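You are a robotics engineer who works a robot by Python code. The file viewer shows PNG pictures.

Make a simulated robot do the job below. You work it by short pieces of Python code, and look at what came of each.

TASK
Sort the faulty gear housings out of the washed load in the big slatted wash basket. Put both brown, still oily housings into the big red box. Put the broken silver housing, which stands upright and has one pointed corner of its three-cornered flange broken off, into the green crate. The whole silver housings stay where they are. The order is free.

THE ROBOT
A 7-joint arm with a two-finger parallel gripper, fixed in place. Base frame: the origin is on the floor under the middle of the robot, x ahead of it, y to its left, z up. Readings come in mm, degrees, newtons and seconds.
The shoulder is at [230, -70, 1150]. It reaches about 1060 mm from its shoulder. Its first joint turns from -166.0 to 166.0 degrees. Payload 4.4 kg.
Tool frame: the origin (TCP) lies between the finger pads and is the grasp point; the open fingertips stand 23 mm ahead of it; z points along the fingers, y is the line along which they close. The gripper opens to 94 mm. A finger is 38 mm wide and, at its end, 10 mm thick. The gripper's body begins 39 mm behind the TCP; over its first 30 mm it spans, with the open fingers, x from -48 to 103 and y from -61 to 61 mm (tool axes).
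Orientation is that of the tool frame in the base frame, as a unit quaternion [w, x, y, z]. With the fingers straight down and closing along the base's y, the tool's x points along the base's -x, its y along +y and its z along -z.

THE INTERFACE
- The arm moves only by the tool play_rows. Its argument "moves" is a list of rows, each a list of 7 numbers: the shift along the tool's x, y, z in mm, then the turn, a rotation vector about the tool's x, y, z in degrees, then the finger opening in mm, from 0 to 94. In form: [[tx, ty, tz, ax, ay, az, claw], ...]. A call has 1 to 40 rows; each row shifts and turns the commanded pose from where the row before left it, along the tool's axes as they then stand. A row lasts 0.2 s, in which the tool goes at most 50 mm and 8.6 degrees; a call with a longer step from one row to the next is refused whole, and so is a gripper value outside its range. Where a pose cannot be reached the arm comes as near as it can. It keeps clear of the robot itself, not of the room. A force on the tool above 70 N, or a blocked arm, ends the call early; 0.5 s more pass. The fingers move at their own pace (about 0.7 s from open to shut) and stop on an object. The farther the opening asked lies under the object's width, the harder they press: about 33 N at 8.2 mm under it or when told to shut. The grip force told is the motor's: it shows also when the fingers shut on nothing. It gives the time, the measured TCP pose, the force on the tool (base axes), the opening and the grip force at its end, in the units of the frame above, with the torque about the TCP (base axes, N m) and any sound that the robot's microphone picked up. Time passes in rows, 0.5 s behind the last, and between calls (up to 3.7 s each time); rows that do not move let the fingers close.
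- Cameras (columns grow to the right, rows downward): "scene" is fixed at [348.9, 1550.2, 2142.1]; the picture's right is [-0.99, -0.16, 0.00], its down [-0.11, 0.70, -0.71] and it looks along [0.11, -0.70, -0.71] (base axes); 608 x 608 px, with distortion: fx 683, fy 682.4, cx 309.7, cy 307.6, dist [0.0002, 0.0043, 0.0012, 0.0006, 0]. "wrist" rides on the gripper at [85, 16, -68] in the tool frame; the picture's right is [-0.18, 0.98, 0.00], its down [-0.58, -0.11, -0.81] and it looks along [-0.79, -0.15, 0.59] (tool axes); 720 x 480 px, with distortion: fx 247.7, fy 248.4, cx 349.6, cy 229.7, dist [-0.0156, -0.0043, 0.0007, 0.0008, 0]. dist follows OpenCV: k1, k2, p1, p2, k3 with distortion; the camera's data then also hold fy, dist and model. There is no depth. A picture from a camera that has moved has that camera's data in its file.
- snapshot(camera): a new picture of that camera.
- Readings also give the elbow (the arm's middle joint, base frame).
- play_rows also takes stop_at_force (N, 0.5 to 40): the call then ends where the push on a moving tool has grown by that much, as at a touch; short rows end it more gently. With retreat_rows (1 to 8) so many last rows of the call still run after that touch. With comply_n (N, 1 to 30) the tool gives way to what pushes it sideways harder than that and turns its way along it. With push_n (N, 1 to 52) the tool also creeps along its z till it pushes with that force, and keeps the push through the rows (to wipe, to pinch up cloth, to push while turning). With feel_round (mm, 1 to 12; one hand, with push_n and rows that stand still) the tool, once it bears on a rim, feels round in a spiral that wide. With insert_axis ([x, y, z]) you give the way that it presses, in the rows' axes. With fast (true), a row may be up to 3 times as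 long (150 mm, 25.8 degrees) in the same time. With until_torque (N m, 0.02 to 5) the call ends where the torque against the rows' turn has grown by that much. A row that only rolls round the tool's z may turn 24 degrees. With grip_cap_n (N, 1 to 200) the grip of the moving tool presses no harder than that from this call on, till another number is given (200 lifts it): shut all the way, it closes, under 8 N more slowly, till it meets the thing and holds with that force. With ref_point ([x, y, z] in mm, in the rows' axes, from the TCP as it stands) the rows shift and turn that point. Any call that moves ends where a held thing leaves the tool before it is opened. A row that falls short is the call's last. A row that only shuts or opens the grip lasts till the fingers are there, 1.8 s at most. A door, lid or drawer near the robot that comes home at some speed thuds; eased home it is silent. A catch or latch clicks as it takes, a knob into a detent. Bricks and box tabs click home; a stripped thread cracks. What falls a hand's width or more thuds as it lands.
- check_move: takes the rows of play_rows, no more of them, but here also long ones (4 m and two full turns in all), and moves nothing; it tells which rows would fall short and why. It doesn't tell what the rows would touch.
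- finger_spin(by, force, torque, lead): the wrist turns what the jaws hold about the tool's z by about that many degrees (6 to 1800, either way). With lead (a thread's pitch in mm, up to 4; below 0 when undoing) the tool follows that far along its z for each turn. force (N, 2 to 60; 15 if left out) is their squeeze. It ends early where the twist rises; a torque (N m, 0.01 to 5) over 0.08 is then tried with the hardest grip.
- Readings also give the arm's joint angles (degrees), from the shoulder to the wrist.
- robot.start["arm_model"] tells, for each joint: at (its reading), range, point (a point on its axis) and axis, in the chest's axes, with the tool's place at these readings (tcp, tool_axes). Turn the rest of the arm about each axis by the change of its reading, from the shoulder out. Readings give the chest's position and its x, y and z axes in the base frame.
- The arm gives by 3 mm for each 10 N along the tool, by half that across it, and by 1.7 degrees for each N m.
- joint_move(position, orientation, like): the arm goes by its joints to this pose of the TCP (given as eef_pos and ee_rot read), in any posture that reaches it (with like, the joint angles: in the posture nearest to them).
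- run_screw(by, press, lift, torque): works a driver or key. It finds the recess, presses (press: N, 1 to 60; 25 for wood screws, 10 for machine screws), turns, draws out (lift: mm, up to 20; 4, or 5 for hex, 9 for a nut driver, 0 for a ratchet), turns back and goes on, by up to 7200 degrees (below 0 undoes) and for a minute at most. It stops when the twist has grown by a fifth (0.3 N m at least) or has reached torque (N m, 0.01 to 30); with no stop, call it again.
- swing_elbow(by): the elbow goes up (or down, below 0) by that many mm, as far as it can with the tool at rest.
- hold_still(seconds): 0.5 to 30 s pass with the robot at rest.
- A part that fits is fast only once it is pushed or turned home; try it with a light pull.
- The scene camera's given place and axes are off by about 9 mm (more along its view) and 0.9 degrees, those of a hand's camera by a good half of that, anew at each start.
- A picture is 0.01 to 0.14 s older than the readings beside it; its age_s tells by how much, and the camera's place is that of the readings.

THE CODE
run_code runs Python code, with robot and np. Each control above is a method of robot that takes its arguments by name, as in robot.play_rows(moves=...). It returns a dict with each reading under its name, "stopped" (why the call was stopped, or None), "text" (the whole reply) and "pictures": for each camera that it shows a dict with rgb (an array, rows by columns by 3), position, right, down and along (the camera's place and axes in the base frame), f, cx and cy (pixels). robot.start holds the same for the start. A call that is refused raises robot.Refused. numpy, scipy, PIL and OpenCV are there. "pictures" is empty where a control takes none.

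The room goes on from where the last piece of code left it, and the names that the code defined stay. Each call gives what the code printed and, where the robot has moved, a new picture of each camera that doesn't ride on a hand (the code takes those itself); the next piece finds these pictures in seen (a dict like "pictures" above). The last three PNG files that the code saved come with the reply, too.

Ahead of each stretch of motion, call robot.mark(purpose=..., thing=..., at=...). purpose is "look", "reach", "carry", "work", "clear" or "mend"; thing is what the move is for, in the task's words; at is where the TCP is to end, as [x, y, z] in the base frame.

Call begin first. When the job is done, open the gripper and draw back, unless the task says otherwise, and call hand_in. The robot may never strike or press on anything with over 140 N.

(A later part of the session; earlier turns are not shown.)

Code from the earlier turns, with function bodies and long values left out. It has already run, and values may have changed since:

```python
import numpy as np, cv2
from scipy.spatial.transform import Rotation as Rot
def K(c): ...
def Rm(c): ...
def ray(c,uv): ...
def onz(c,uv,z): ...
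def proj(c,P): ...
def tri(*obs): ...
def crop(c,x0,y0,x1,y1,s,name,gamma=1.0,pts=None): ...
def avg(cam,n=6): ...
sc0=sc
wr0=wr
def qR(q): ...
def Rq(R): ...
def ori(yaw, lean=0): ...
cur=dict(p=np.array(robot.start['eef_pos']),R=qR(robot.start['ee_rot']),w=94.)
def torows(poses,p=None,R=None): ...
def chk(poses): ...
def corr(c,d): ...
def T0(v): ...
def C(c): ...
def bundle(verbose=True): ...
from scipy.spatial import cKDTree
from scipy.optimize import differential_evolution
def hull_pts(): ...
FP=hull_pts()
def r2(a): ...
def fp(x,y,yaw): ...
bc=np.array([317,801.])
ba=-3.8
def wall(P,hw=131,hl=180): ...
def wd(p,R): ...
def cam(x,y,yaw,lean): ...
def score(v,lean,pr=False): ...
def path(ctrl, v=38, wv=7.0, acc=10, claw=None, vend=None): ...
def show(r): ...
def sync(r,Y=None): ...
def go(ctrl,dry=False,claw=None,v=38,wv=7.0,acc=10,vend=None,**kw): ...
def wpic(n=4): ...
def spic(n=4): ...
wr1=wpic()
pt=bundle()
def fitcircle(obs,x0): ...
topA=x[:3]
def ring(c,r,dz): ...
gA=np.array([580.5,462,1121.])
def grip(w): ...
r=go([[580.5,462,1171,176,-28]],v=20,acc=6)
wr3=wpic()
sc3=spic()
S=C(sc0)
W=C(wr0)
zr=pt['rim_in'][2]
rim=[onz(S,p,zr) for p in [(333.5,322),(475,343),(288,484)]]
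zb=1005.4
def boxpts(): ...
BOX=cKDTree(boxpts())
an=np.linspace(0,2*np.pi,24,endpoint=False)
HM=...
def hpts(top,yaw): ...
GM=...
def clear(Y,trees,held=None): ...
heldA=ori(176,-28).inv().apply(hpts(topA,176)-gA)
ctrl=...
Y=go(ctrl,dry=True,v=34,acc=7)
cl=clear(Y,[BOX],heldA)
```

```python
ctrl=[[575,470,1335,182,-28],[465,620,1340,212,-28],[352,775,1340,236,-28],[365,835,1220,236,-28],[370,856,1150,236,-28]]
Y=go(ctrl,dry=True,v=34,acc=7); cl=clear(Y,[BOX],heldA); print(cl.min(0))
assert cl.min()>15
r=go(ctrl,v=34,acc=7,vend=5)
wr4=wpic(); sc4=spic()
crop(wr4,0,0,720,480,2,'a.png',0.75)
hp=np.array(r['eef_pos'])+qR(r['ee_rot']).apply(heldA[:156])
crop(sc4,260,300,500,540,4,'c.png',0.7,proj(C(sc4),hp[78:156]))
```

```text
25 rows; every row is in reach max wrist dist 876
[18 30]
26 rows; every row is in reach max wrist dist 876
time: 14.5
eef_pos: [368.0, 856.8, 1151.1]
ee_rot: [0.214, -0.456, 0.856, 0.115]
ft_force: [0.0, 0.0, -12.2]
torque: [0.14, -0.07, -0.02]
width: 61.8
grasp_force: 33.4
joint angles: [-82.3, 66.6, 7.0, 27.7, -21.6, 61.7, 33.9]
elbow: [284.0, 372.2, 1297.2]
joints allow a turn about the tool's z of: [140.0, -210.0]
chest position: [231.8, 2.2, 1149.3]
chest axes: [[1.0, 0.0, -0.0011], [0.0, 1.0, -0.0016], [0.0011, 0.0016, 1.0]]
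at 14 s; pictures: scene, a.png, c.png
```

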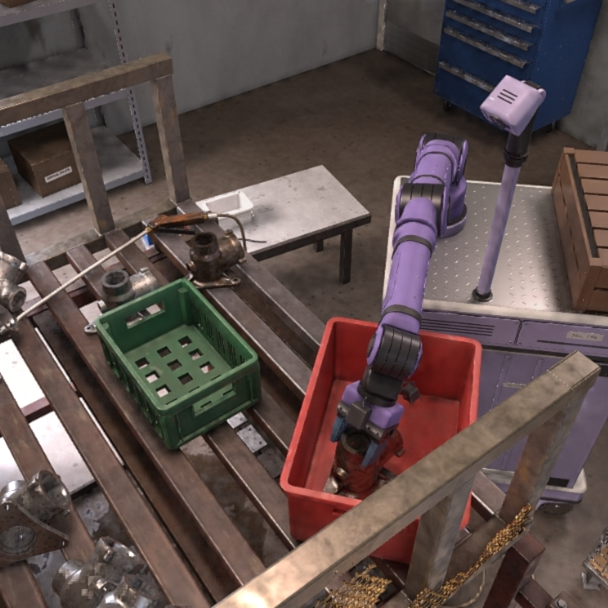

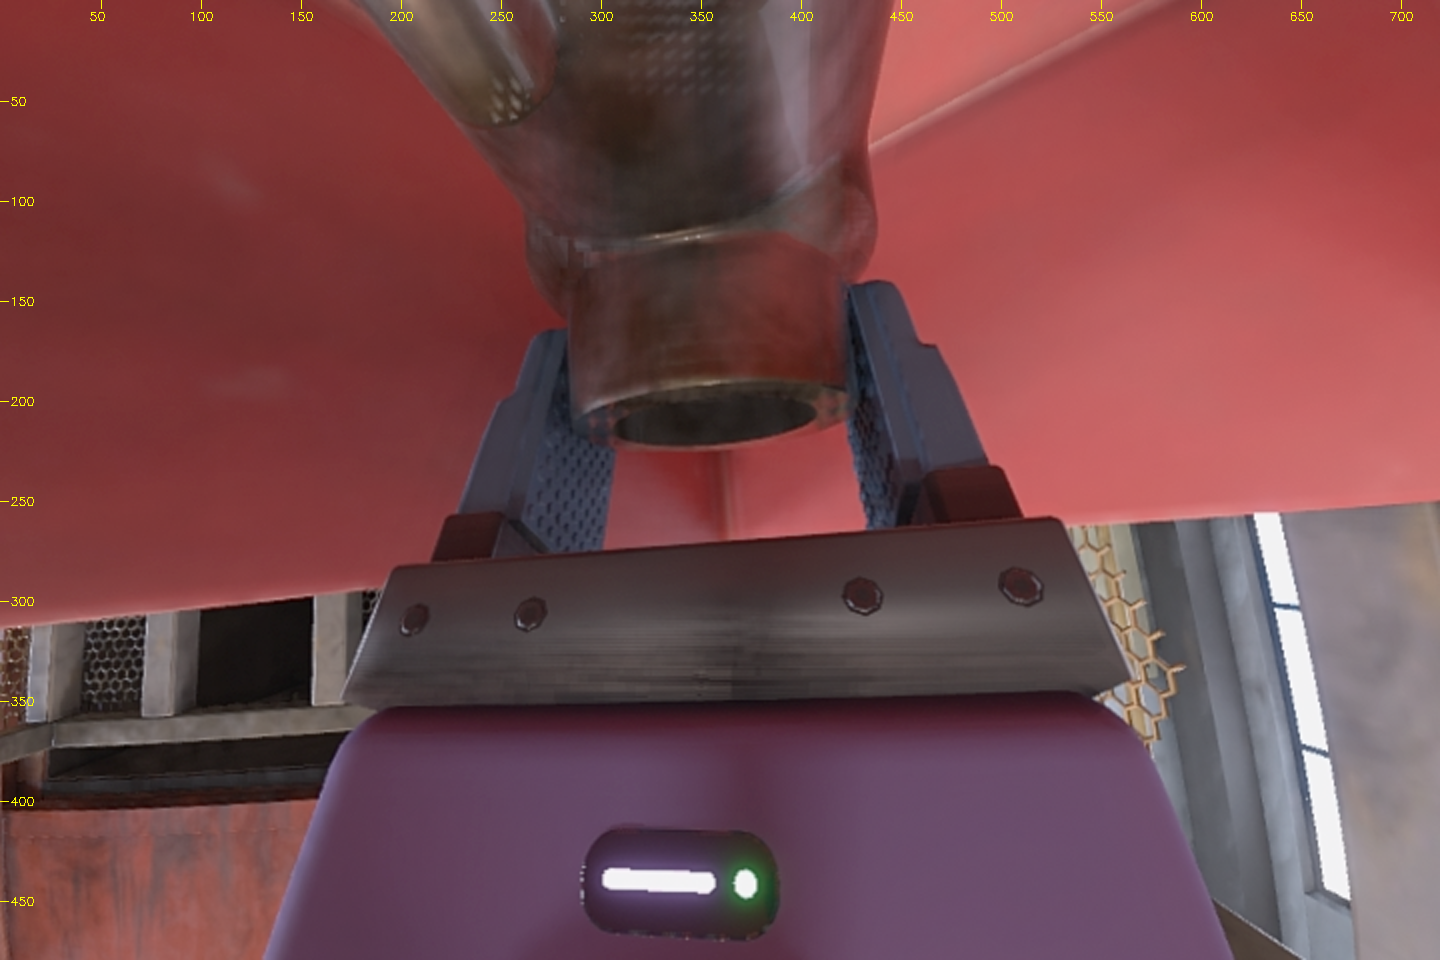

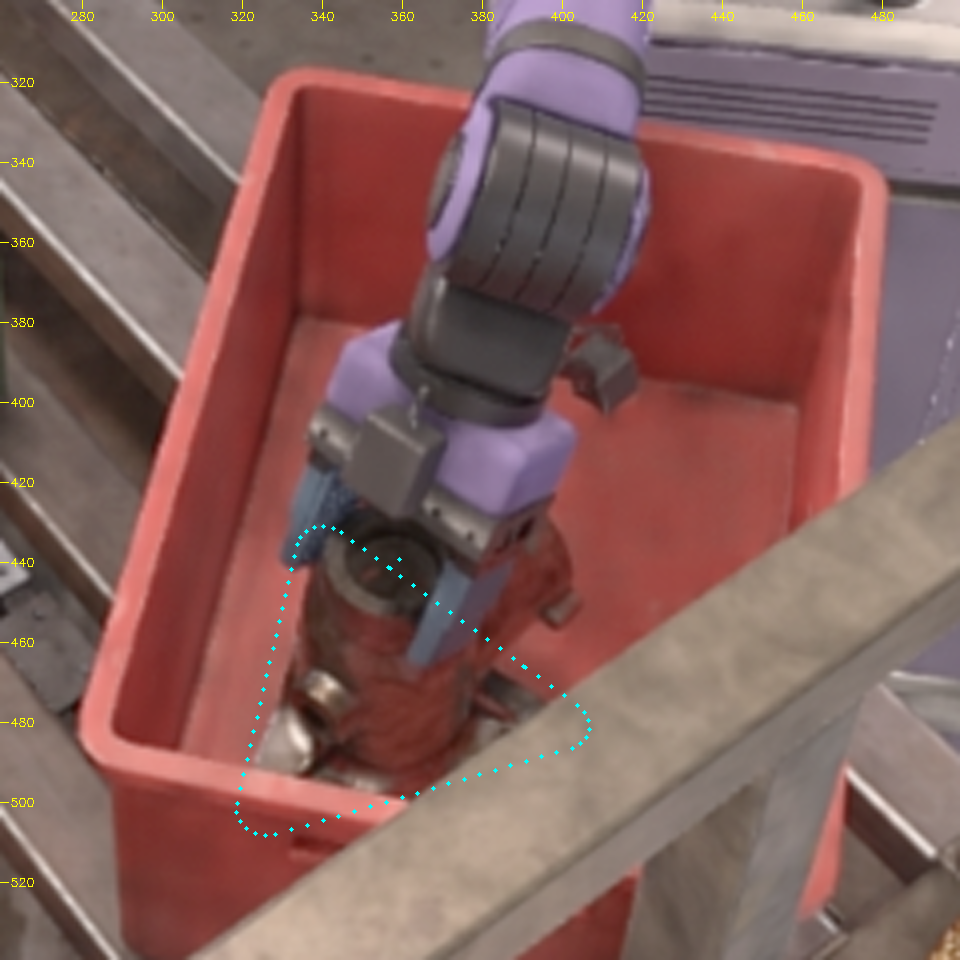

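```python
robot.mark(purpose='carry',thing='first brown oily housing to the big red box',at=[376,858,1126])
r=go([[376,858,1138,236,-28],[376,858,1114,236,-28]],v=5,acc=5,stop_at_force=8)
```

```text
9 rows; every row is in reach max wrist dist 876
time: 16.7
eef_pos: [374.3, 858.5, 1126.8]
ee_rot: [0.212, -0.456, 0.857, 0.112]
ft_force: [0.2, -0.5, -12.1]
torque: [0.06, -0.07, 0.02]
width: 61.8
grasp_force: 32.5
joint angles: [-82.0, 67.9, 6.7, 28.3, -21.6, 60.1, 34.0]
elbow: [288.7, 372.4, 1288.2]
joints allow a turn about the tool's z of: [140.0, -210.0]
chest position: [231.8, 2.3, 1149.3]
chest axes: [[1.0, 0.0, -0.0011], [0.0, 1.0, -0.0016], [0.0011, 0.0016, 1.0]]
stopped in row 9: the force on the tool changed by as much as was asked; the commanded pose now lies on the row's line, as far along as the tool got
at 17 s; pictures: scene
```

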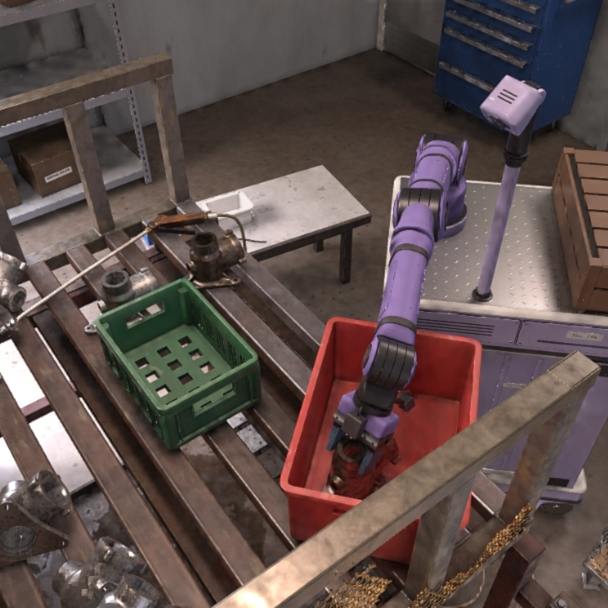

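```python
def nudge(dv):
    row=[*map(float,cur['R'].inv().apply(dv)),0,0,0,cur['w']]
    r=robot.play_rows(moves=[row]); cur['p']=cur['p']+dv; cur['last']=r; show(r); return r
r=nudge(np.array([0,0,-3.5]))
if r['ft_force'][2]>-8:
    robot.mark(purpose='clear',thing='first brown oily housing',at=[340,740,1260])
    r=grip(82)
wr5=wpic(); sc5=spic()
crop(wr5,0,0,720,480,2,'a.png',0.75)
crop(sc5,260,300,500,540,4,'c.png',0.7)
```

```text
time: 17.0
eef_pos: [374.8, 858.3, 1126.6]
ee_rot: [0.212, -0.456, 0.857, 0.112]
ft_force: [-0.3, 1.8, -4.8]
torque: [0.0, 0.04, -0.04]
width: 61.8
grasp_force: 32.9
joint angles: [-82.0, 68.1, 6.8, 28.1, -21.6, 60.3, 34.0]
elbow: [285.9, 372.8, 1287.5]
joints allow a turn about the tool's z of: [140.0, -210.0]
chest position: [231.7, 2.2, 1149.4]
chest axes: [[1.0, 0.0, -0.001], [0.0, 1.0, -0.0015], [0.001, 0.0015, 1.0]]
time: 19.1
eef_pos: [376.0, 858.1, 1123.8]
ee_rot: [0.211, -0.456, 0.857, 0.112]
ft_force: [0.7, 1.2, 0.8]
mean force: [-0.34, 0.03, -1.6]
torque: [-0.04, 0.0, 0.0]
width: 81.6
grasp_force: 0.0
joint angles: [-81.9, 68.3, 6.8, 27.6, -21.5, 60.5, 33.8]
elbow: [288.9, 374.6, 1285.8]
joints allow a turn about the tool's z of: [140.0, -210.0]
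chest position: [231.7, 1.9, 1149.4]
chest axes: [[1.0, 0.0, -0.0009], [0.0, 1.0, -0.0013], [0.0009, 0.0013, 1.0]]
at 19 s; pictures: scene, a.png, c.png
```

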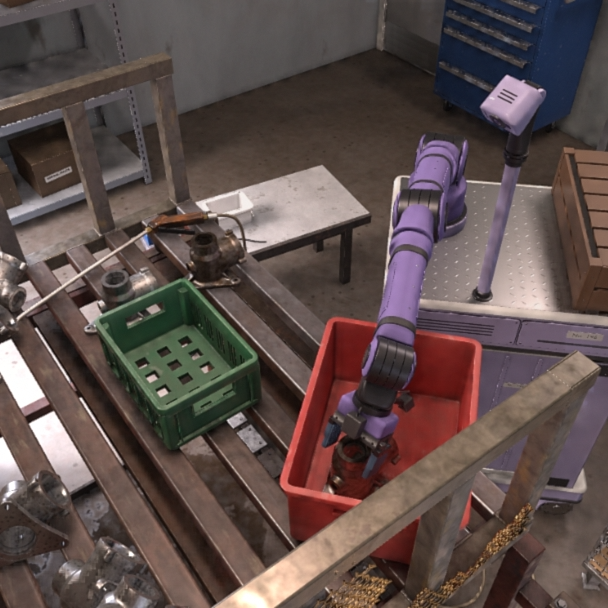

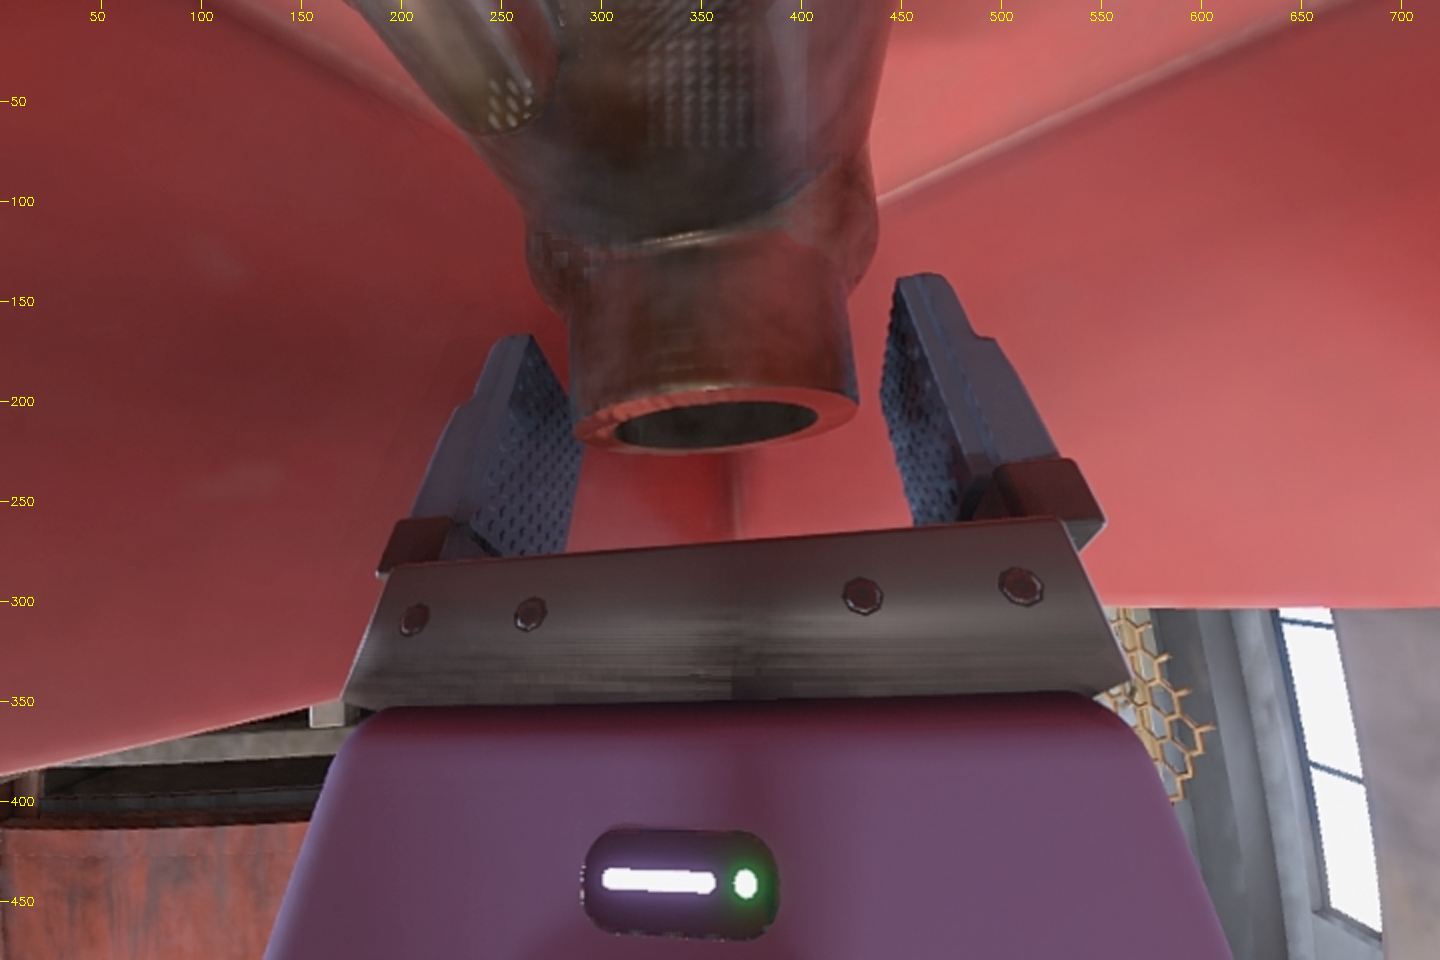

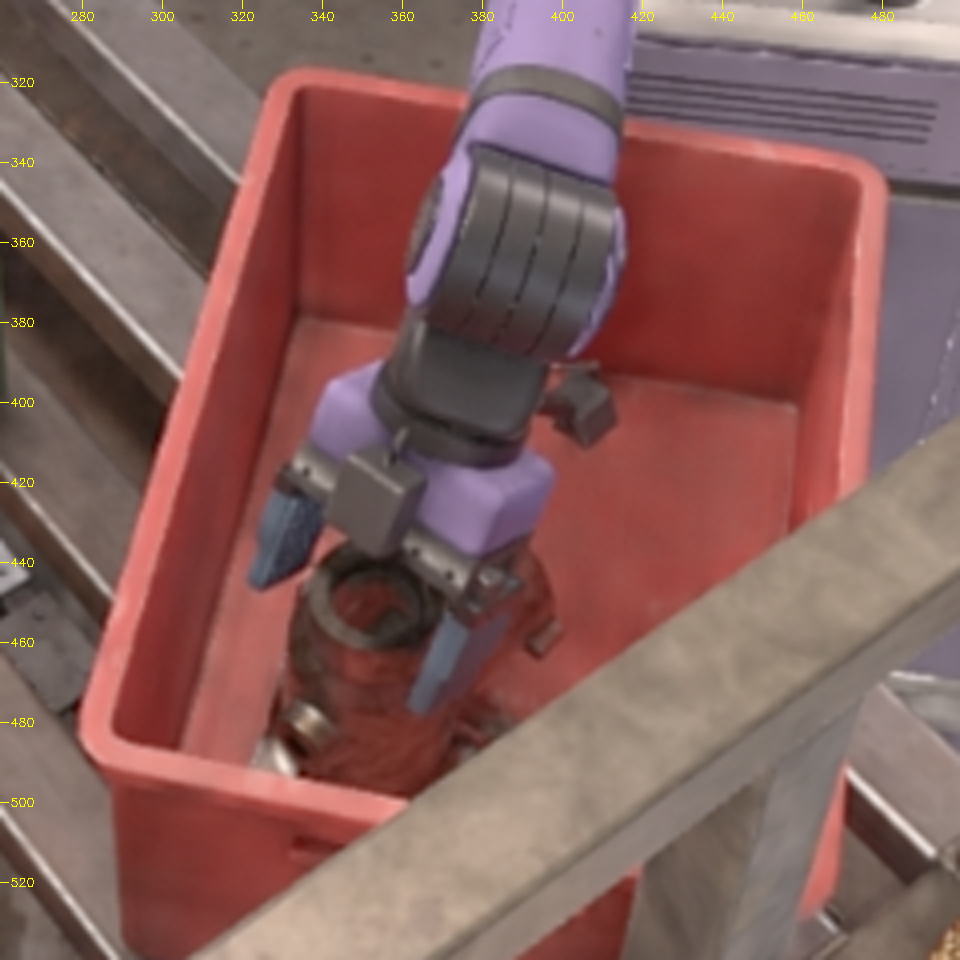

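```python
def go(ctrl,dry=False,claw=None,claw_from=0,v=38,wv=7.0,acc=10,vend=None,marks=None,**kw):
    poses,Y=path(ctrl,v,wv,acc,None,vend)
    if claw is not None: poses=[(p,R,claw if i>=claw_from else w) for i,(p,R,w) in enumerate(poses)]
    rows=torows(poses)
    c=robot.check_move(moves=rows)['text'] if len(rows)<=40 else 'too many'
    print(len(rows),'rows;',c,'max wrist dist',round(max(wd(p,R) for p,R,_ in poses)))
    if dry: return Y
    assert c.startswith('every row')
    r=robot.play_rows(moves=rows,**kw); cur['w']=rows[-1][6]; sync(r,Y); show(r); cur['last']=r; return r
ctrl=[[345,800,1230,236,-26],[400,680,1290,235,-18],[760,350,1280,229,0],[787.6,322.8,1205,229,0]]
Y=go(ctrl,dry=True,v=44)
topA2=np.array([374.5,856,1123.5]); HA=cKDTree(hpts(topA2,236))
cl=clear(Y,[BOX,HA]); print(np.c_[Y,cl][:10])
assert cl[:,0].min()>=10
robot.mark(purpose='reach',thing='second brown oily housing',at=[788,323,1118])
r=go(ctrl,v=44,claw=94,claw_from=7)
wr6=wpic(); sc6=spic()
crop(wr6,0,0,720,480,2,'a.png',0.75)
crop(sc6,260,300,500,540,4,'c.png',0.7,proj(C(sc6),hpts(topA2,236)[78:156]))
```

```text
23 rows; every row is in reach max wrist dist 874
[[ 373.   855.8 1128.2  236.1  -27.7   15.    25. ]
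 [ 369.7  848.4 1141.1  236.   -27.4   18.    32. ]
 [ 365.1  835.8 1161.7  236.   -27.    22.    34. ]
 [ 360.6  816.6 1189.7  236.   -26.2   27.    53. ]
 [ 359.5  789.6 1221.8  235.8  -24.9   45.    85. ]
 [ 365.6  757.6 1249.5  235.6  -23.1   60.   115. ]
 [ 382.3  722.6 1267.2  235.3  -20.9   68.   137. ]
 [ 407.3  688.9 1276.   234.9  -18.8   75.   157. ]
 [ 435.3  656.8 1280.9  234.4  -16.9   84.   180. ]
 [ 464.7  625.8 1283.7  233.9  -15.1   90.   208. ]]
23 rows; every row is in reach max wrist dist 874
time: 24.6
eef_pos: [788.1, 323.2, 1202.2]
ee_rot: [0.0, -0.415, 0.91, 0.002]
ft_force: [1.2, 0.0, -0.2]
torque: [0.0, -0.01, 0.0]
width: 93.9
grasp_force: 0.1
joint angles: [-30.4, 33.1, 7.2, 82.1, -4.2, 64.8, -10.9]
elbow: [478.7, 80.2, 1518.6]
joints allow a turn about the tool's z of: [220.0, -200.0]
chest position: [232.3, -0.4, 1148.7]
chest axes: [[1.0, 0.0, -0.0014], [0.0, 1.0, -0.0004], [0.0014, 0.0004, 1.0]]
at 25 s; pictures: scene, a.png, c.png
```

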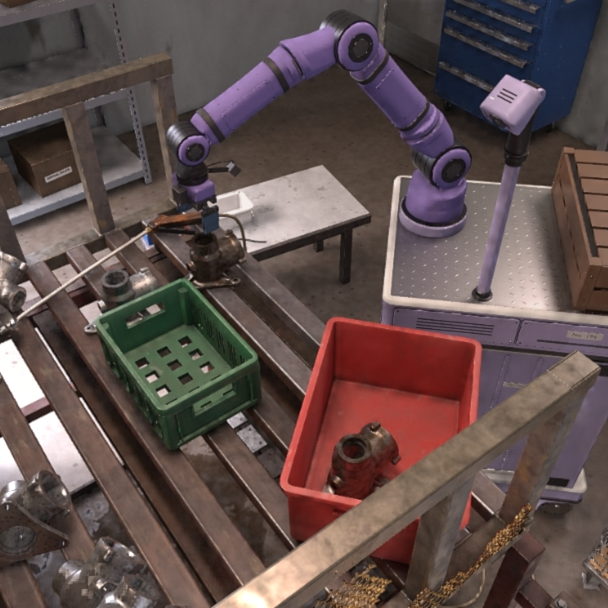

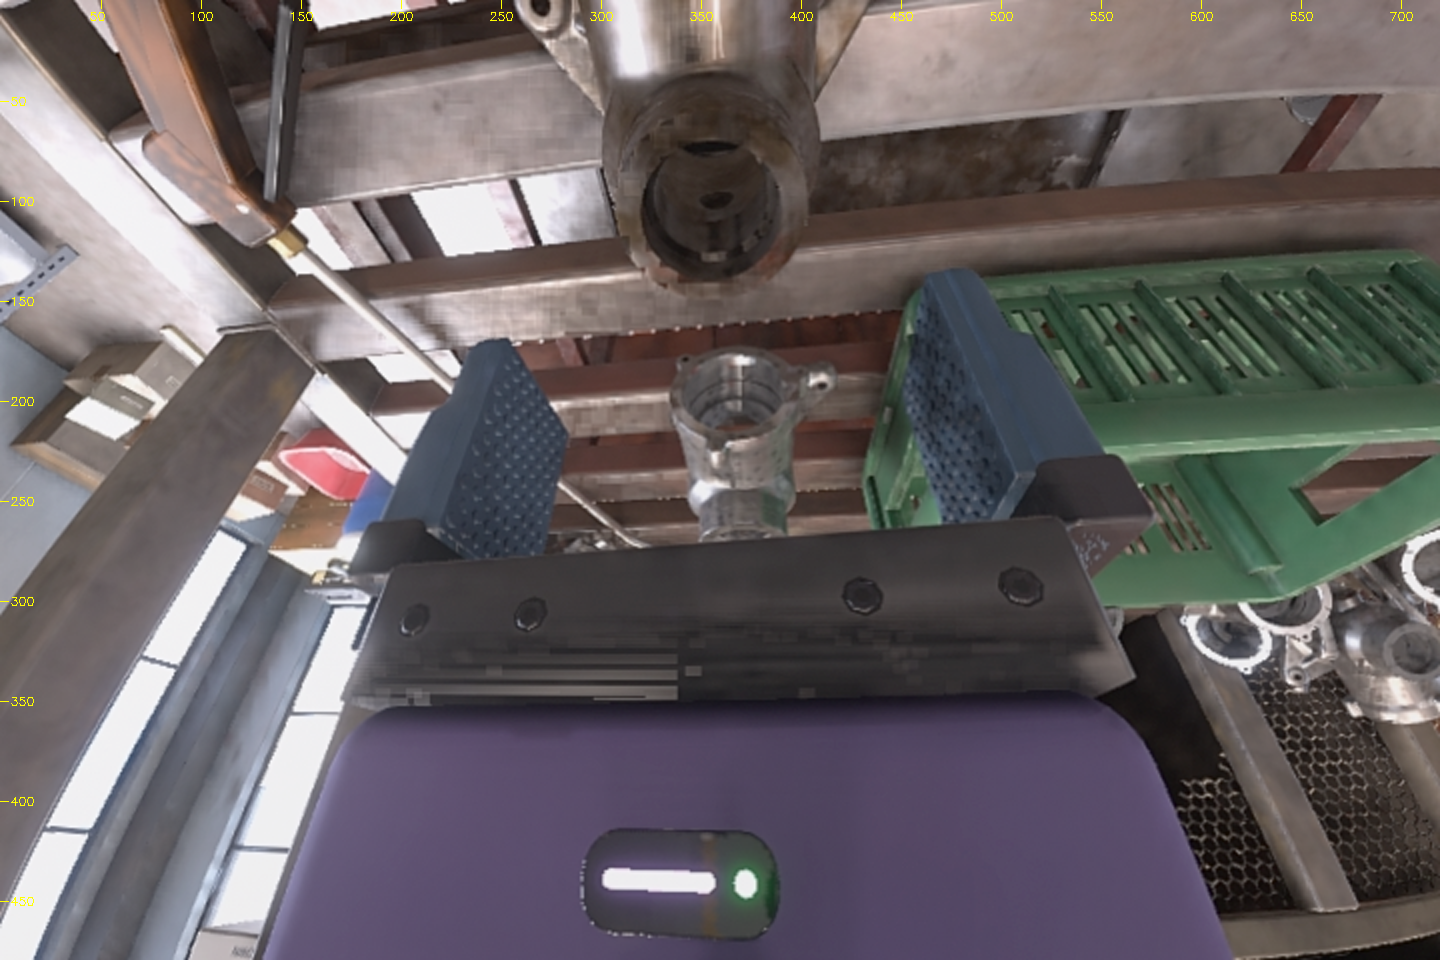

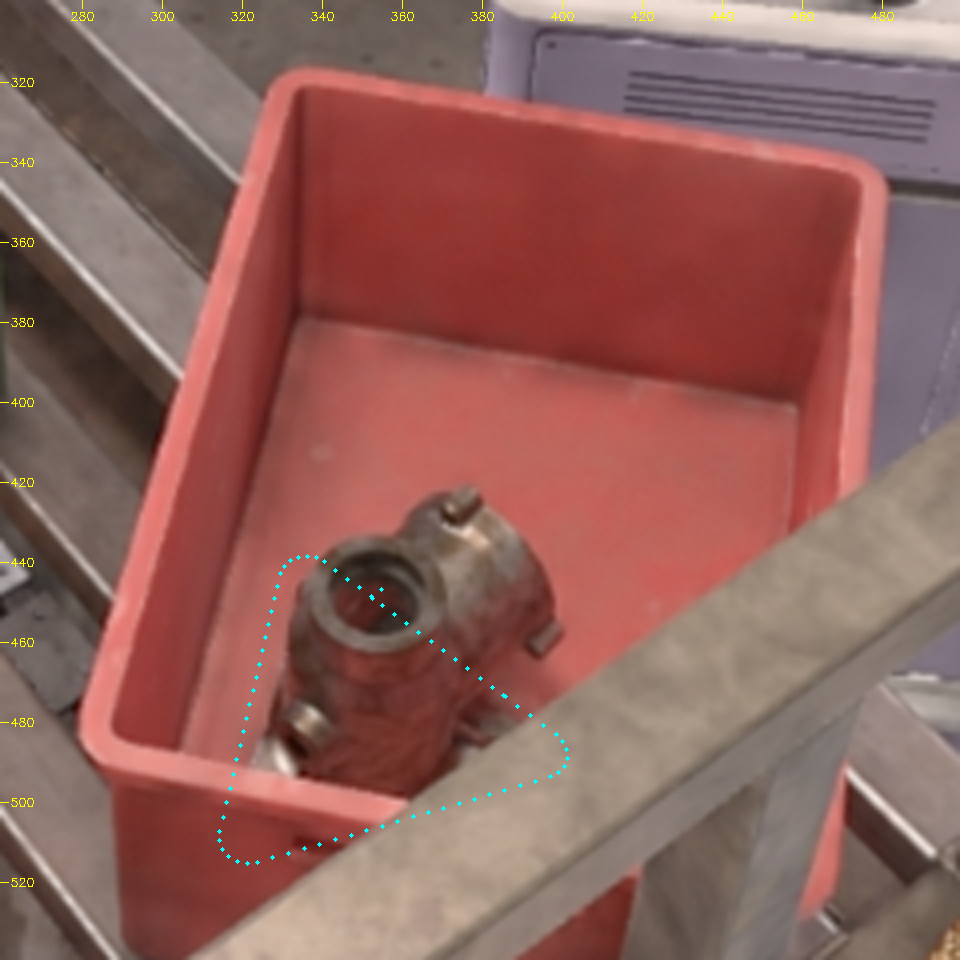

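```python
crop(wr6,250,0,450,160,5,'a.png',0.6,proj(C(wr6),ring(pt['B_top'],30.6,0)))
crop(wr6,310,160,450,280,8,'b.png',0.9)
crop(sc6,70,250,180,350,9,'c.png',0.8)
```

```text
at 25 s; pictures: a.png, b.png, c.png
```

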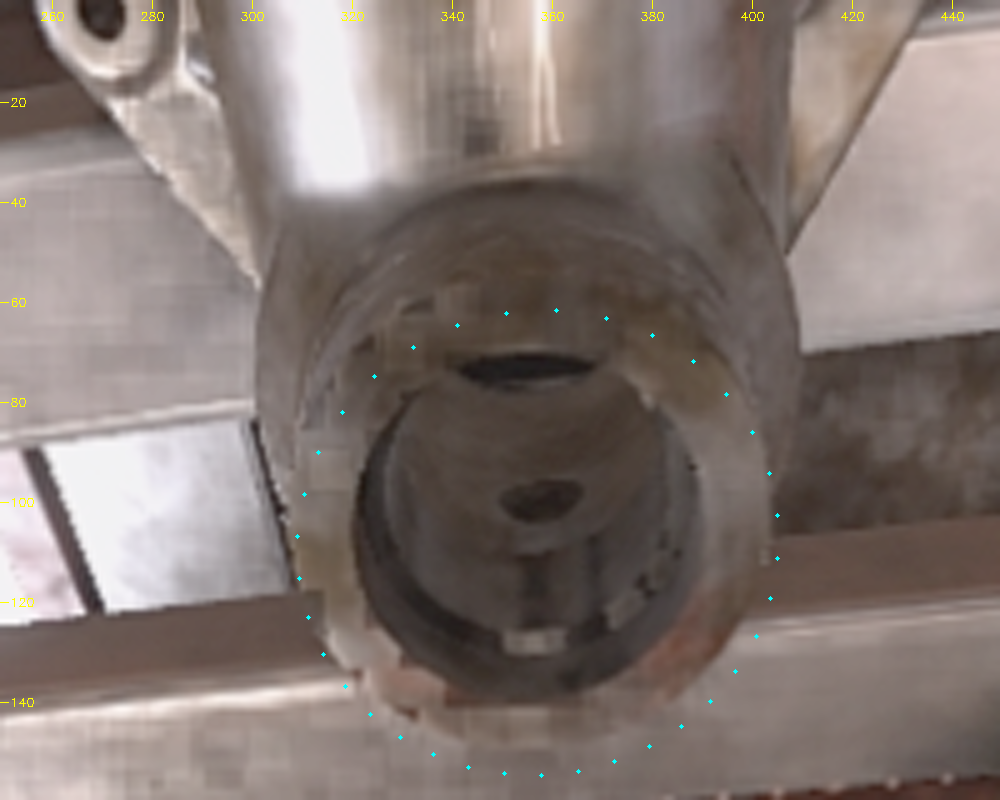

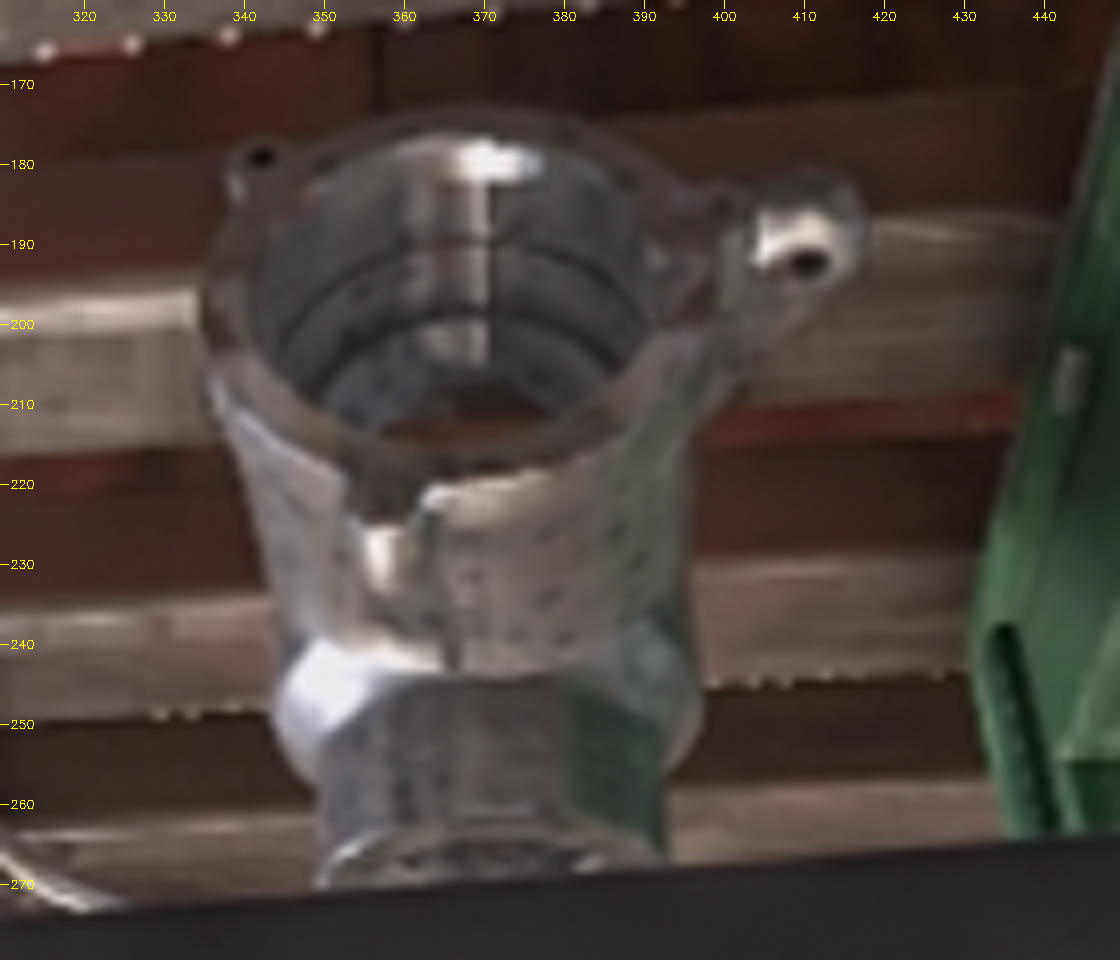

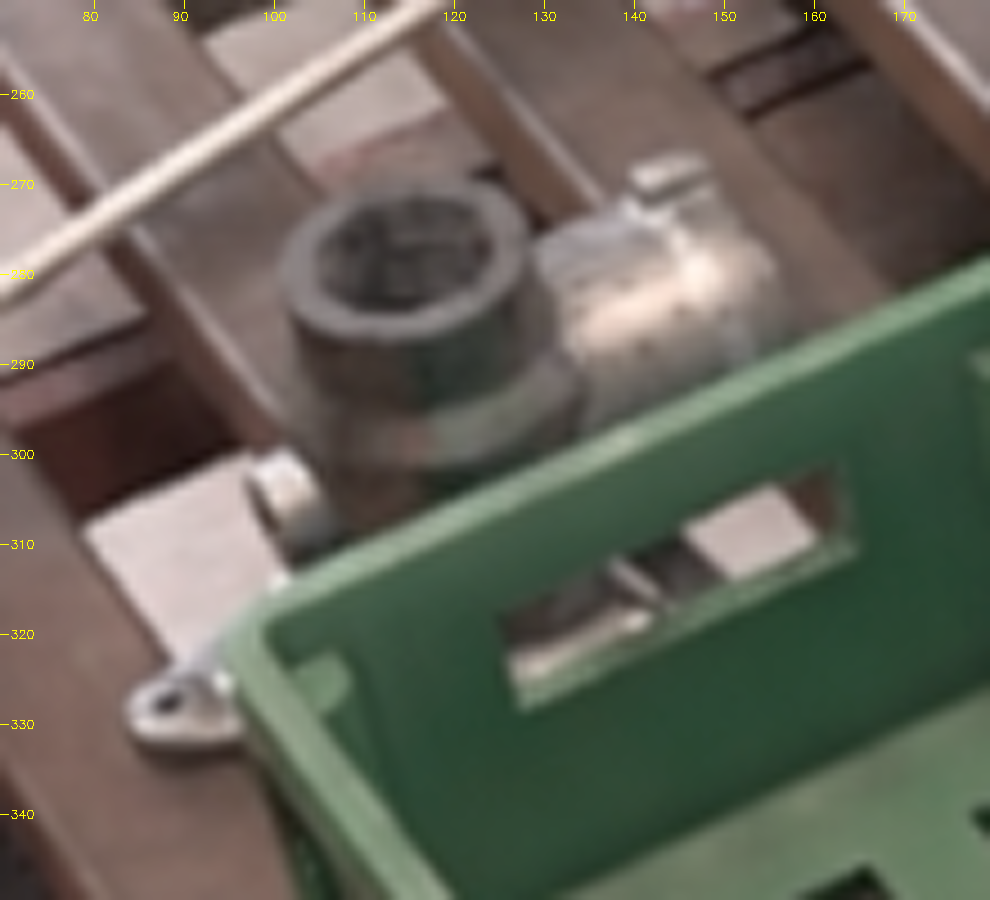

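```python
obsB=[(wr6,[(308,108),(403,100),(356,149),(356,57)],0),(wr6,[(320,106),(390.3,100),(356,140),(356,69.7)],1)]
sB=[(sc0,[(193.5,238.5),(212.5,238.5)],0)]
W6=C(wr6)
for z in (1116,1119,1122):
    q=[onz(W6,p,z) for p in [(320,106),(390.3,100),(356,140),(356,69.7)]]
    print(z,q[0][:2]/2+q[1][:2]/2,q[2][:2]/2+q[3][:2]/2,np.linalg.norm(q[0]-q[1]).round(1),np.linalg.norm(q[2]-q[3]).round(1))
print('B holes',onz(W6,(269.5,3),1012.5),pt['B_h1'],onz(C(wr1),(331,158),1012.5))
print('S hole',onz(W6,(410.3,191.8),1012.5),onz(C(sc0),(88,327.3),1012.5),'S top',onz(C(sc0),(114.3,277.3),1119), 'front',onz(W6,(371,261.5),1119),'port',onz(W6,(366,196.5),1060))
print('A top',onz(C(sc6),(353,447.5),1123.5),'A lug',onz(C(sc6),(374,425),1107))
```

```text
1116 [783.7 317.9] [786.2 320.9] 44.5 45.9
1119 [782.6 316.9] [785.  319.9] 43.7 45.0
1122 [781.4 315.9] [783.8 318.8] 42.8 44.1
B holes [ 803.6  247.6 1012.5] [ 715.8  336.3 1011.9] [ 854.7  382.2 1012.5]
S hole [ 873.8  500.5 1012.5] [1011.5  547.3 1012.5] S top [ 949.1  484.5 1119. ] front [ 926.2  462.7 1119. ] port [ 885.8  421.2 1060. ]
A top [ 374.6  857.6 1123.5] A lug [ 341.8  792.2 1107. ]
at 25 s; pictures: none, as the robot has not moved
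```

```python
def hull_pts2(cs,rad=12.5):
    pts=[];n=len(cs)
    nrm=[]
    for i in range(n):
        e=cs[(i+1)%n]-cs[i]; nrm.append(np.arctan2(-e[0],e[1]))
    for i,c in enumerate(cs):
        a0=nrm[i-1];a1=nrm[i]; a1=a0+(a1-a0)%(2*np.pi)
        for t in np.linspace(a0,a1,7): pts.append(c+rad*np.array([np.cos(t),np.sin(t)]))
        for t in np.linspace(0,1,21)[1:-1]: pts.append(c*(1-t)+cs[(i+1)%n]*t+rad*np.array([np.cos(a1),np.sin(a1)]))
    return np.array(pts)
FL=hull_pts2([np.array([39,64.]),np.array([-88,0.]),np.array([39,-64.])])
FP=np.r_[FL,FP[78:]]; HM[:78,:2]=FL; HM[78:156,:2]=FL
topA2=np.array([374.6,857,1123.5]); A2=fp(374.6,857,234.5); TA=cKDTree(A2)
def scoreB(v,pr=False):
    B=fp(*v); d=TA.query(B)[0].min()
    if np.hypot(v[0]-374.6,v[1]-857)<140: d=-50
    m=[wall(B),d,wall(cam(*v,0),136,185)]
    if pr: print(v,np.round(m),round(wd([v[0],v[1],1126],ori(v[2]))),round(wd([v[0],v[1],1330],ori(v[2]))))
    return -min(m)
for bb in [(110,160),(160,200),(200,240)]:
    o=differential_evolution(scoreB,[(220,420),(660,780),bb],seed=1,maxiter=80,tol=1e-3,polish=False); scoreB(o.x,True)
gB=np.array([784,318.5,1119.])
robot.mark(purpose='reach',thing='second brown oily housing',at=gB.tolist())
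r=go([[784,318.5,1165,224.5,0],[*gB,224.5,0]],v=25,acc=8,vend=5)
if not r['stopped'] and np.linalg.norm(r['ft_force'])<5:
    r=grip(0)
wr7=wpic(); sc7=spic()
crop(wr7,0,0,720,480,2,'a.png',0.75)
```

```text
[294.5 704.3 159.9] [19. 19. 19.] 792 855
[299.4 714.4 171.2] [20. 20. 20.] 802 865
[279.5 730.5 234.5] [11.  4. 18.] 817 878
8 rows; every row is in reach max wrist dist 719
time: 26.6
eef_pos: [786.1, 319.3, 1116.3]
ee_rot: [0.0, -0.382, 0.924, 0.0]
ft_force: [-0.9, 0.5, -0.9]
torque: [0.02, 0.03, -0.05]
width: 93.9
grasp_force: 0.1
joint angles: [-31.0, 37.1, 6.0, 88.0, -4.3, 54.9, -6.6]
elbow: [496.6, 96.4, 1496.6]
joints allow a turn about the tool's z of: [220.0, -200.0]
chest position: [232.3, -0.4, 1148.7]
chest axes: [[1.0, 0.0, -0.0014], [0.0, 1.0, -0.0004], [0.0014, 0.0004, 1.0]]
time: 27.7
eef_pos: [786.8, 320.1, 1116.9]
ee_rot: [0.0, -0.379, 0.925, 0.001]
ft_force: [-1.0, -1.5, 0.7]
mean force: [-0.32, -0.46, 0.5]
torque: [0.05, 0.03, 0.02]
width: 61.8
grasp_force: 33.0
joint angles: [-31.1, 37.1, 5.9, 87.9, -4.3, 55.1, -6.3]
elbow: [496.6, 96.4, 1496.6]
joints allow a turn about the tool's z of: [220.0, -200.0]
chest position: [232.3, -0.4, 1148.7]
chest axes: [[1.0, 0.0, -0.0014], [0.0, 1.0, -0.0003], [0.0014, 0.0003, 1.0]]
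at 28 s; pictures: scene, a.png
```

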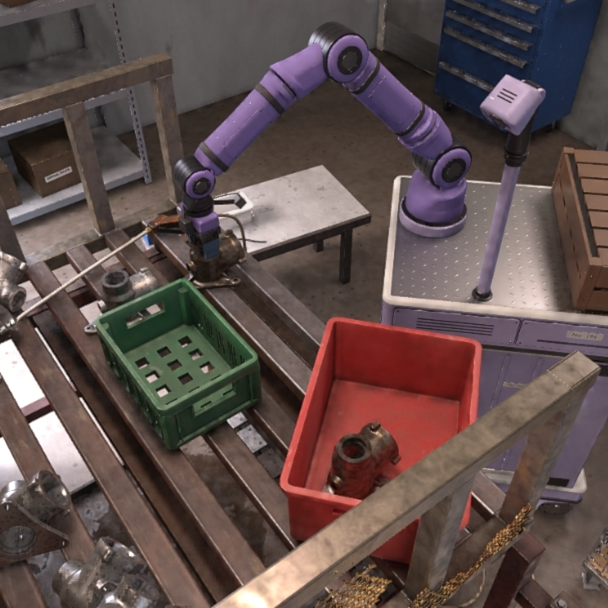

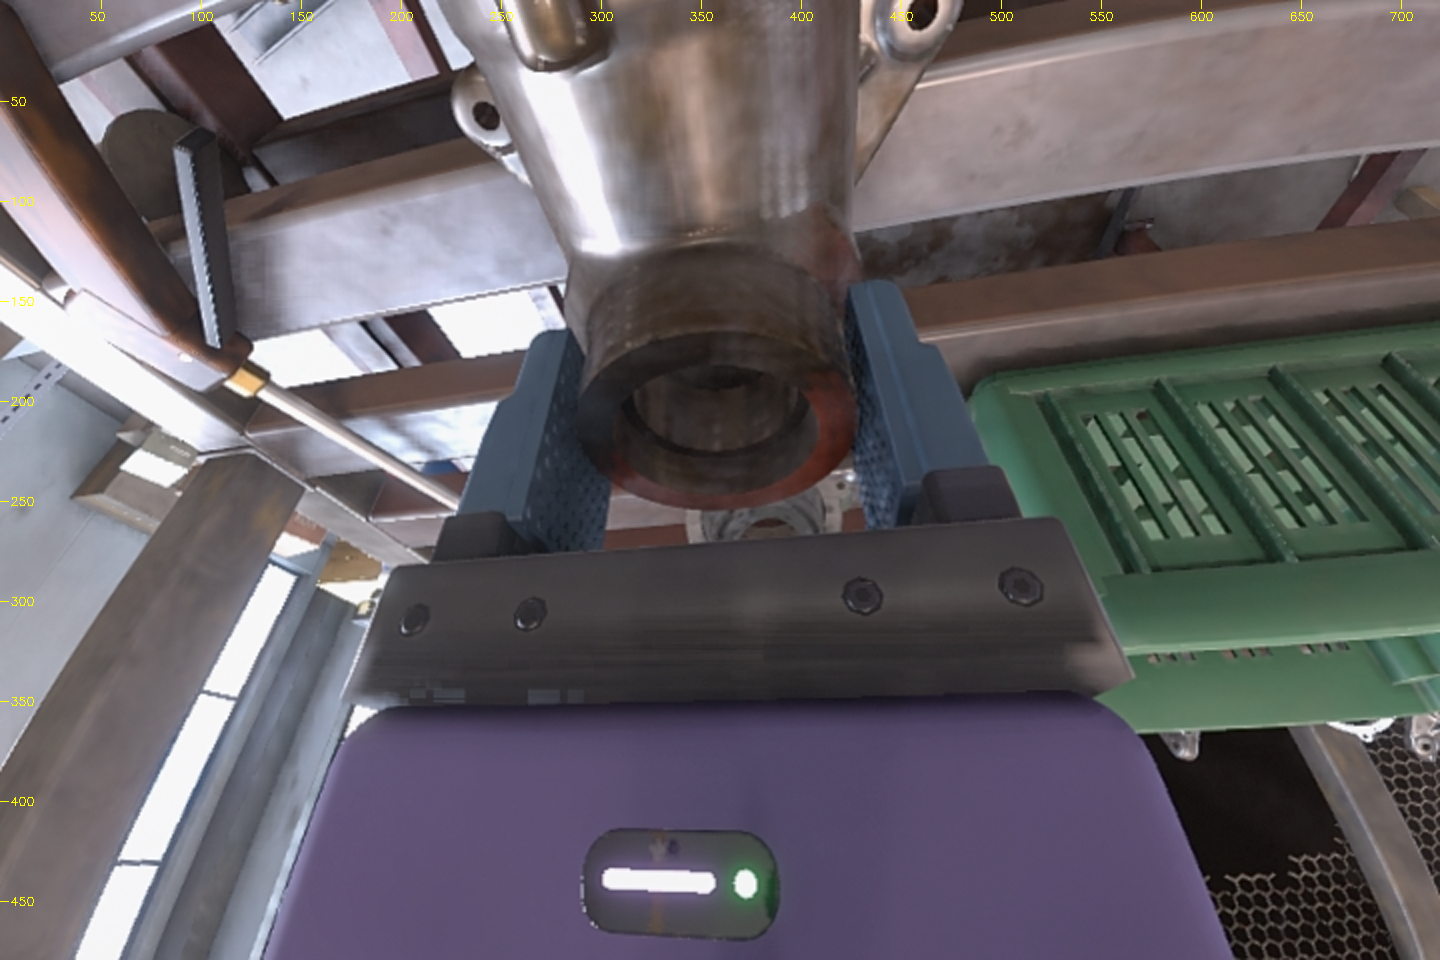

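```python
W7=C(wr7)
h1=onz(W7,(461,6.5),1012.5);h2=onz(W7,(243,58),1012.5);print(h1,h2,np.degrees(np.arctan2(*(h1-h2)[1::-1])), np.linalg.norm(h1-h2))
for z in (1116,1118,1120):
    q=[onz(W7,p,z) for p in [(289,213),(429,205),(359,254.5),(359,166)]]
    print(z,q[0][:2]/2+q[1][:2]/2,q[2][:2]/2+q[3][:2]/2,np.linalg.norm(q[0]-q[1]).round(1),np.linalg.norm(q[2]-q[3]).round(1))
cur['p']=np.array([786.4,319.7,1116.6])
topB=np.array([785,318.5,1118.])
heldB=cur['R'].inv().apply(hpts(topB,224.5)-cur['p'])
HA=cKDTree(hpts(topA2,234.5))
ctrl=[[780,322,1300,224.5,0],[560,520,1345,196,0],[299,713,1350,168,0],[299,712,1260,168,0],[299,712,1150,168,0]]
Y=go(ctrl,dry=True,v=36,acc=7,vend=5); print(np.c_[Y,clear(Y,[BOX,HA],heldB)])
```

```text
[ 713.1  338.9 1012.5] [ 804.4  247.7 1012.5] 135.0490546275792 129.06818761078026
1116 [784.5 318.5] [790.5 323.6] 62.0 63.5
1118 [782.6 317.1] [788.4 322.1] 60.3 61.7
1120 [780.7 315.7] [786.4 320.5] 58.6 59.9
32 rows; every row is in reach max wrist dist 855
[[ 786.2  319.8 1121.2  224.5    0.   372.   537.   375.   521. ]
 [ 785.6  320.1 1132.6  224.5    0.   371.   538.   375.   521. ]
 [ 784.2  321.1 1150.7  224.4    0.   370.   540.   373.   519. ]
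 [ 781.   323.4 1175.5  224.1    0.   367.   542.   362.   517. ]
 [ 774.8  328.5 1206.4  223.4    0.   358.   543.   347.   512. ]
 [ 764.1  337.5 1239.1  222.1    0.   347.   542.   327.   503. ]
 [ 748.9  350.7 1268.4  220.3    0.   332.   535.   304.   490. ]
 [ 729.1  368.1 1292.3  217.8    0.   312.   518.   277.   471. ]
 [ 705.9  388.8 1309.4  214.9    0.   289.   496.   245.   446. ]
 [ 680.5  411.5 1319.9  211.6    0.   263.   469.   211.   415. ]
 [ 654.4  435.  1325.6  208.2    0.   236.   441.   176.   382. ]
 [ 627.8  458.2 1330.3  204.9    0.   211.   413.   142.   350. ]
 [ 600.9  481.2 1334.4  201.6    0.   189.   386.   109.   318. ]
 [ 573.7  504.  1337.9  198.3    0.   171.   360.    81.   288. ]
 [ 546.2  526.4 1340.9  195.     0.   158.   336.    59.   259. ]
 [ 518.4  548.6 1343.3  191.8    0.   152.   313.    53.   231. ]
 [ 490.4  570.5 1345.2  188.7    0.   150.   292.    55.   205. ]
 [ 462.1  592.1 1346.5  185.5    0.   151.   272.    56.   182. ]
 [ 433.6  613.4 1347.4  182.4    0.   151.   255.    57.   161. ]
 [ 405.   634.6 1347.5  179.4    0.   153.   240.    57.   145. ]
 [ 376.4  655.8 1346.1  176.3    0.   150.   228.    56.   131. ]
 [ 347.9  676.8 1342.3  173.2    0.   146.   216.    52.   122. ]
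 [ 320.1  697.2 1333.5  170.3    0.   139.   202.    44.   112. ]
 [ 299.5  712.2 1310.6  168.1    0.   119.   178.    31.    89. ]
 [ 299.   712.3 1275.   168.     0.    85.   146.    23.    55. ]
 [ 299.   712.1 1242.5  168.     0.    56.   115.    22.    28. ]
 [ 299.   712.1 1214.9  168.     0.    37.    88.    22.    20. ]
 [ 299.   712.  1192.1  168.     0.    31.    65.    22.    19. ]
 [ 299.   712.  1174.3  168.     0.    30.    48.    22.    19. ]
 [ 299.   712.  1161.3  168.     0.    30.    36.    22.    19. ]
 [ 299.   712.  1153.2  168.     0.    30.    28.    22.    20. ]
 [ 299.   712.  1150.   168.     0.    30.    25.    22.    19. ]]
at 28 s; pictures: scene
```

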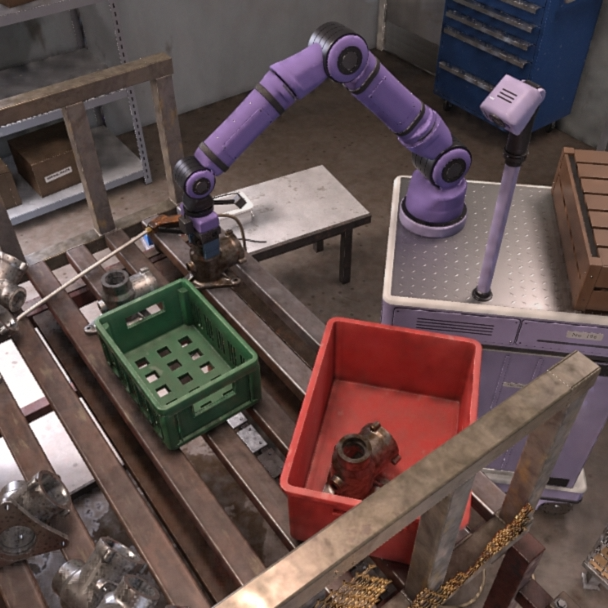

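```python
robot.mark(purpose='carry',thing='second brown oily housing to the big red box',at=[299,712,1122])
ctrl=[[782,322,1300,224.5,0],[560,520,1345,196,0],[299,712,1350,168,0],[299,712,1262,168,0]]
Y=go(ctrl,dry=True,v=36,acc=6,vend=6); cl=clear(Y,[BOX,HA],heldB); print(cl.min(0)); assert cl.min()>15
r=go(ctrl,v=36,acc=6,vend=6)
wr8=wpic(); sc8=spic()
crop(wr8,0,0,720,480,2,'a.png',0.75)
hp=np.array(r['eef_pos'])+qR(r['ee_rot']).apply(heldB)
crop(sc8,260,260,500,520,4,'c.png',0.7,proj(C(sc8),hp[78:156]))
```

```text
29 rows; every row is in reach max wrist dist 847
[ 73 134  22  44]
29 rows; every row is in reach max wrist dist 847
time: 34.6
eef_pos: [296.0, 710.8, 1262.4]
ee_rot: [0.002, 0.102, 0.995, 0.0]
ft_force: [-0.6, 0.3, -12.0]
torque: [-0.02, -0.14, -0.02]
width: 61.8
grasp_force: 33.0
joint angles: [-83.9, 46.0, 3.3, 50.1, -2.8, 83.8, 98.2]
elbow: [265.3, 294.2, 1445.5]
joints allow a turn about the tool's z of: [20.0, -290.0]
chest position: [230.5, 2.3, 1149.2]
chest axes: [[1.0, 0.0, -0.001], [0.0, 1.0, -0.0014], [0.001, 0.0014, 1.0]]
at 35 s; pictures: scene, a.png, c.png
```

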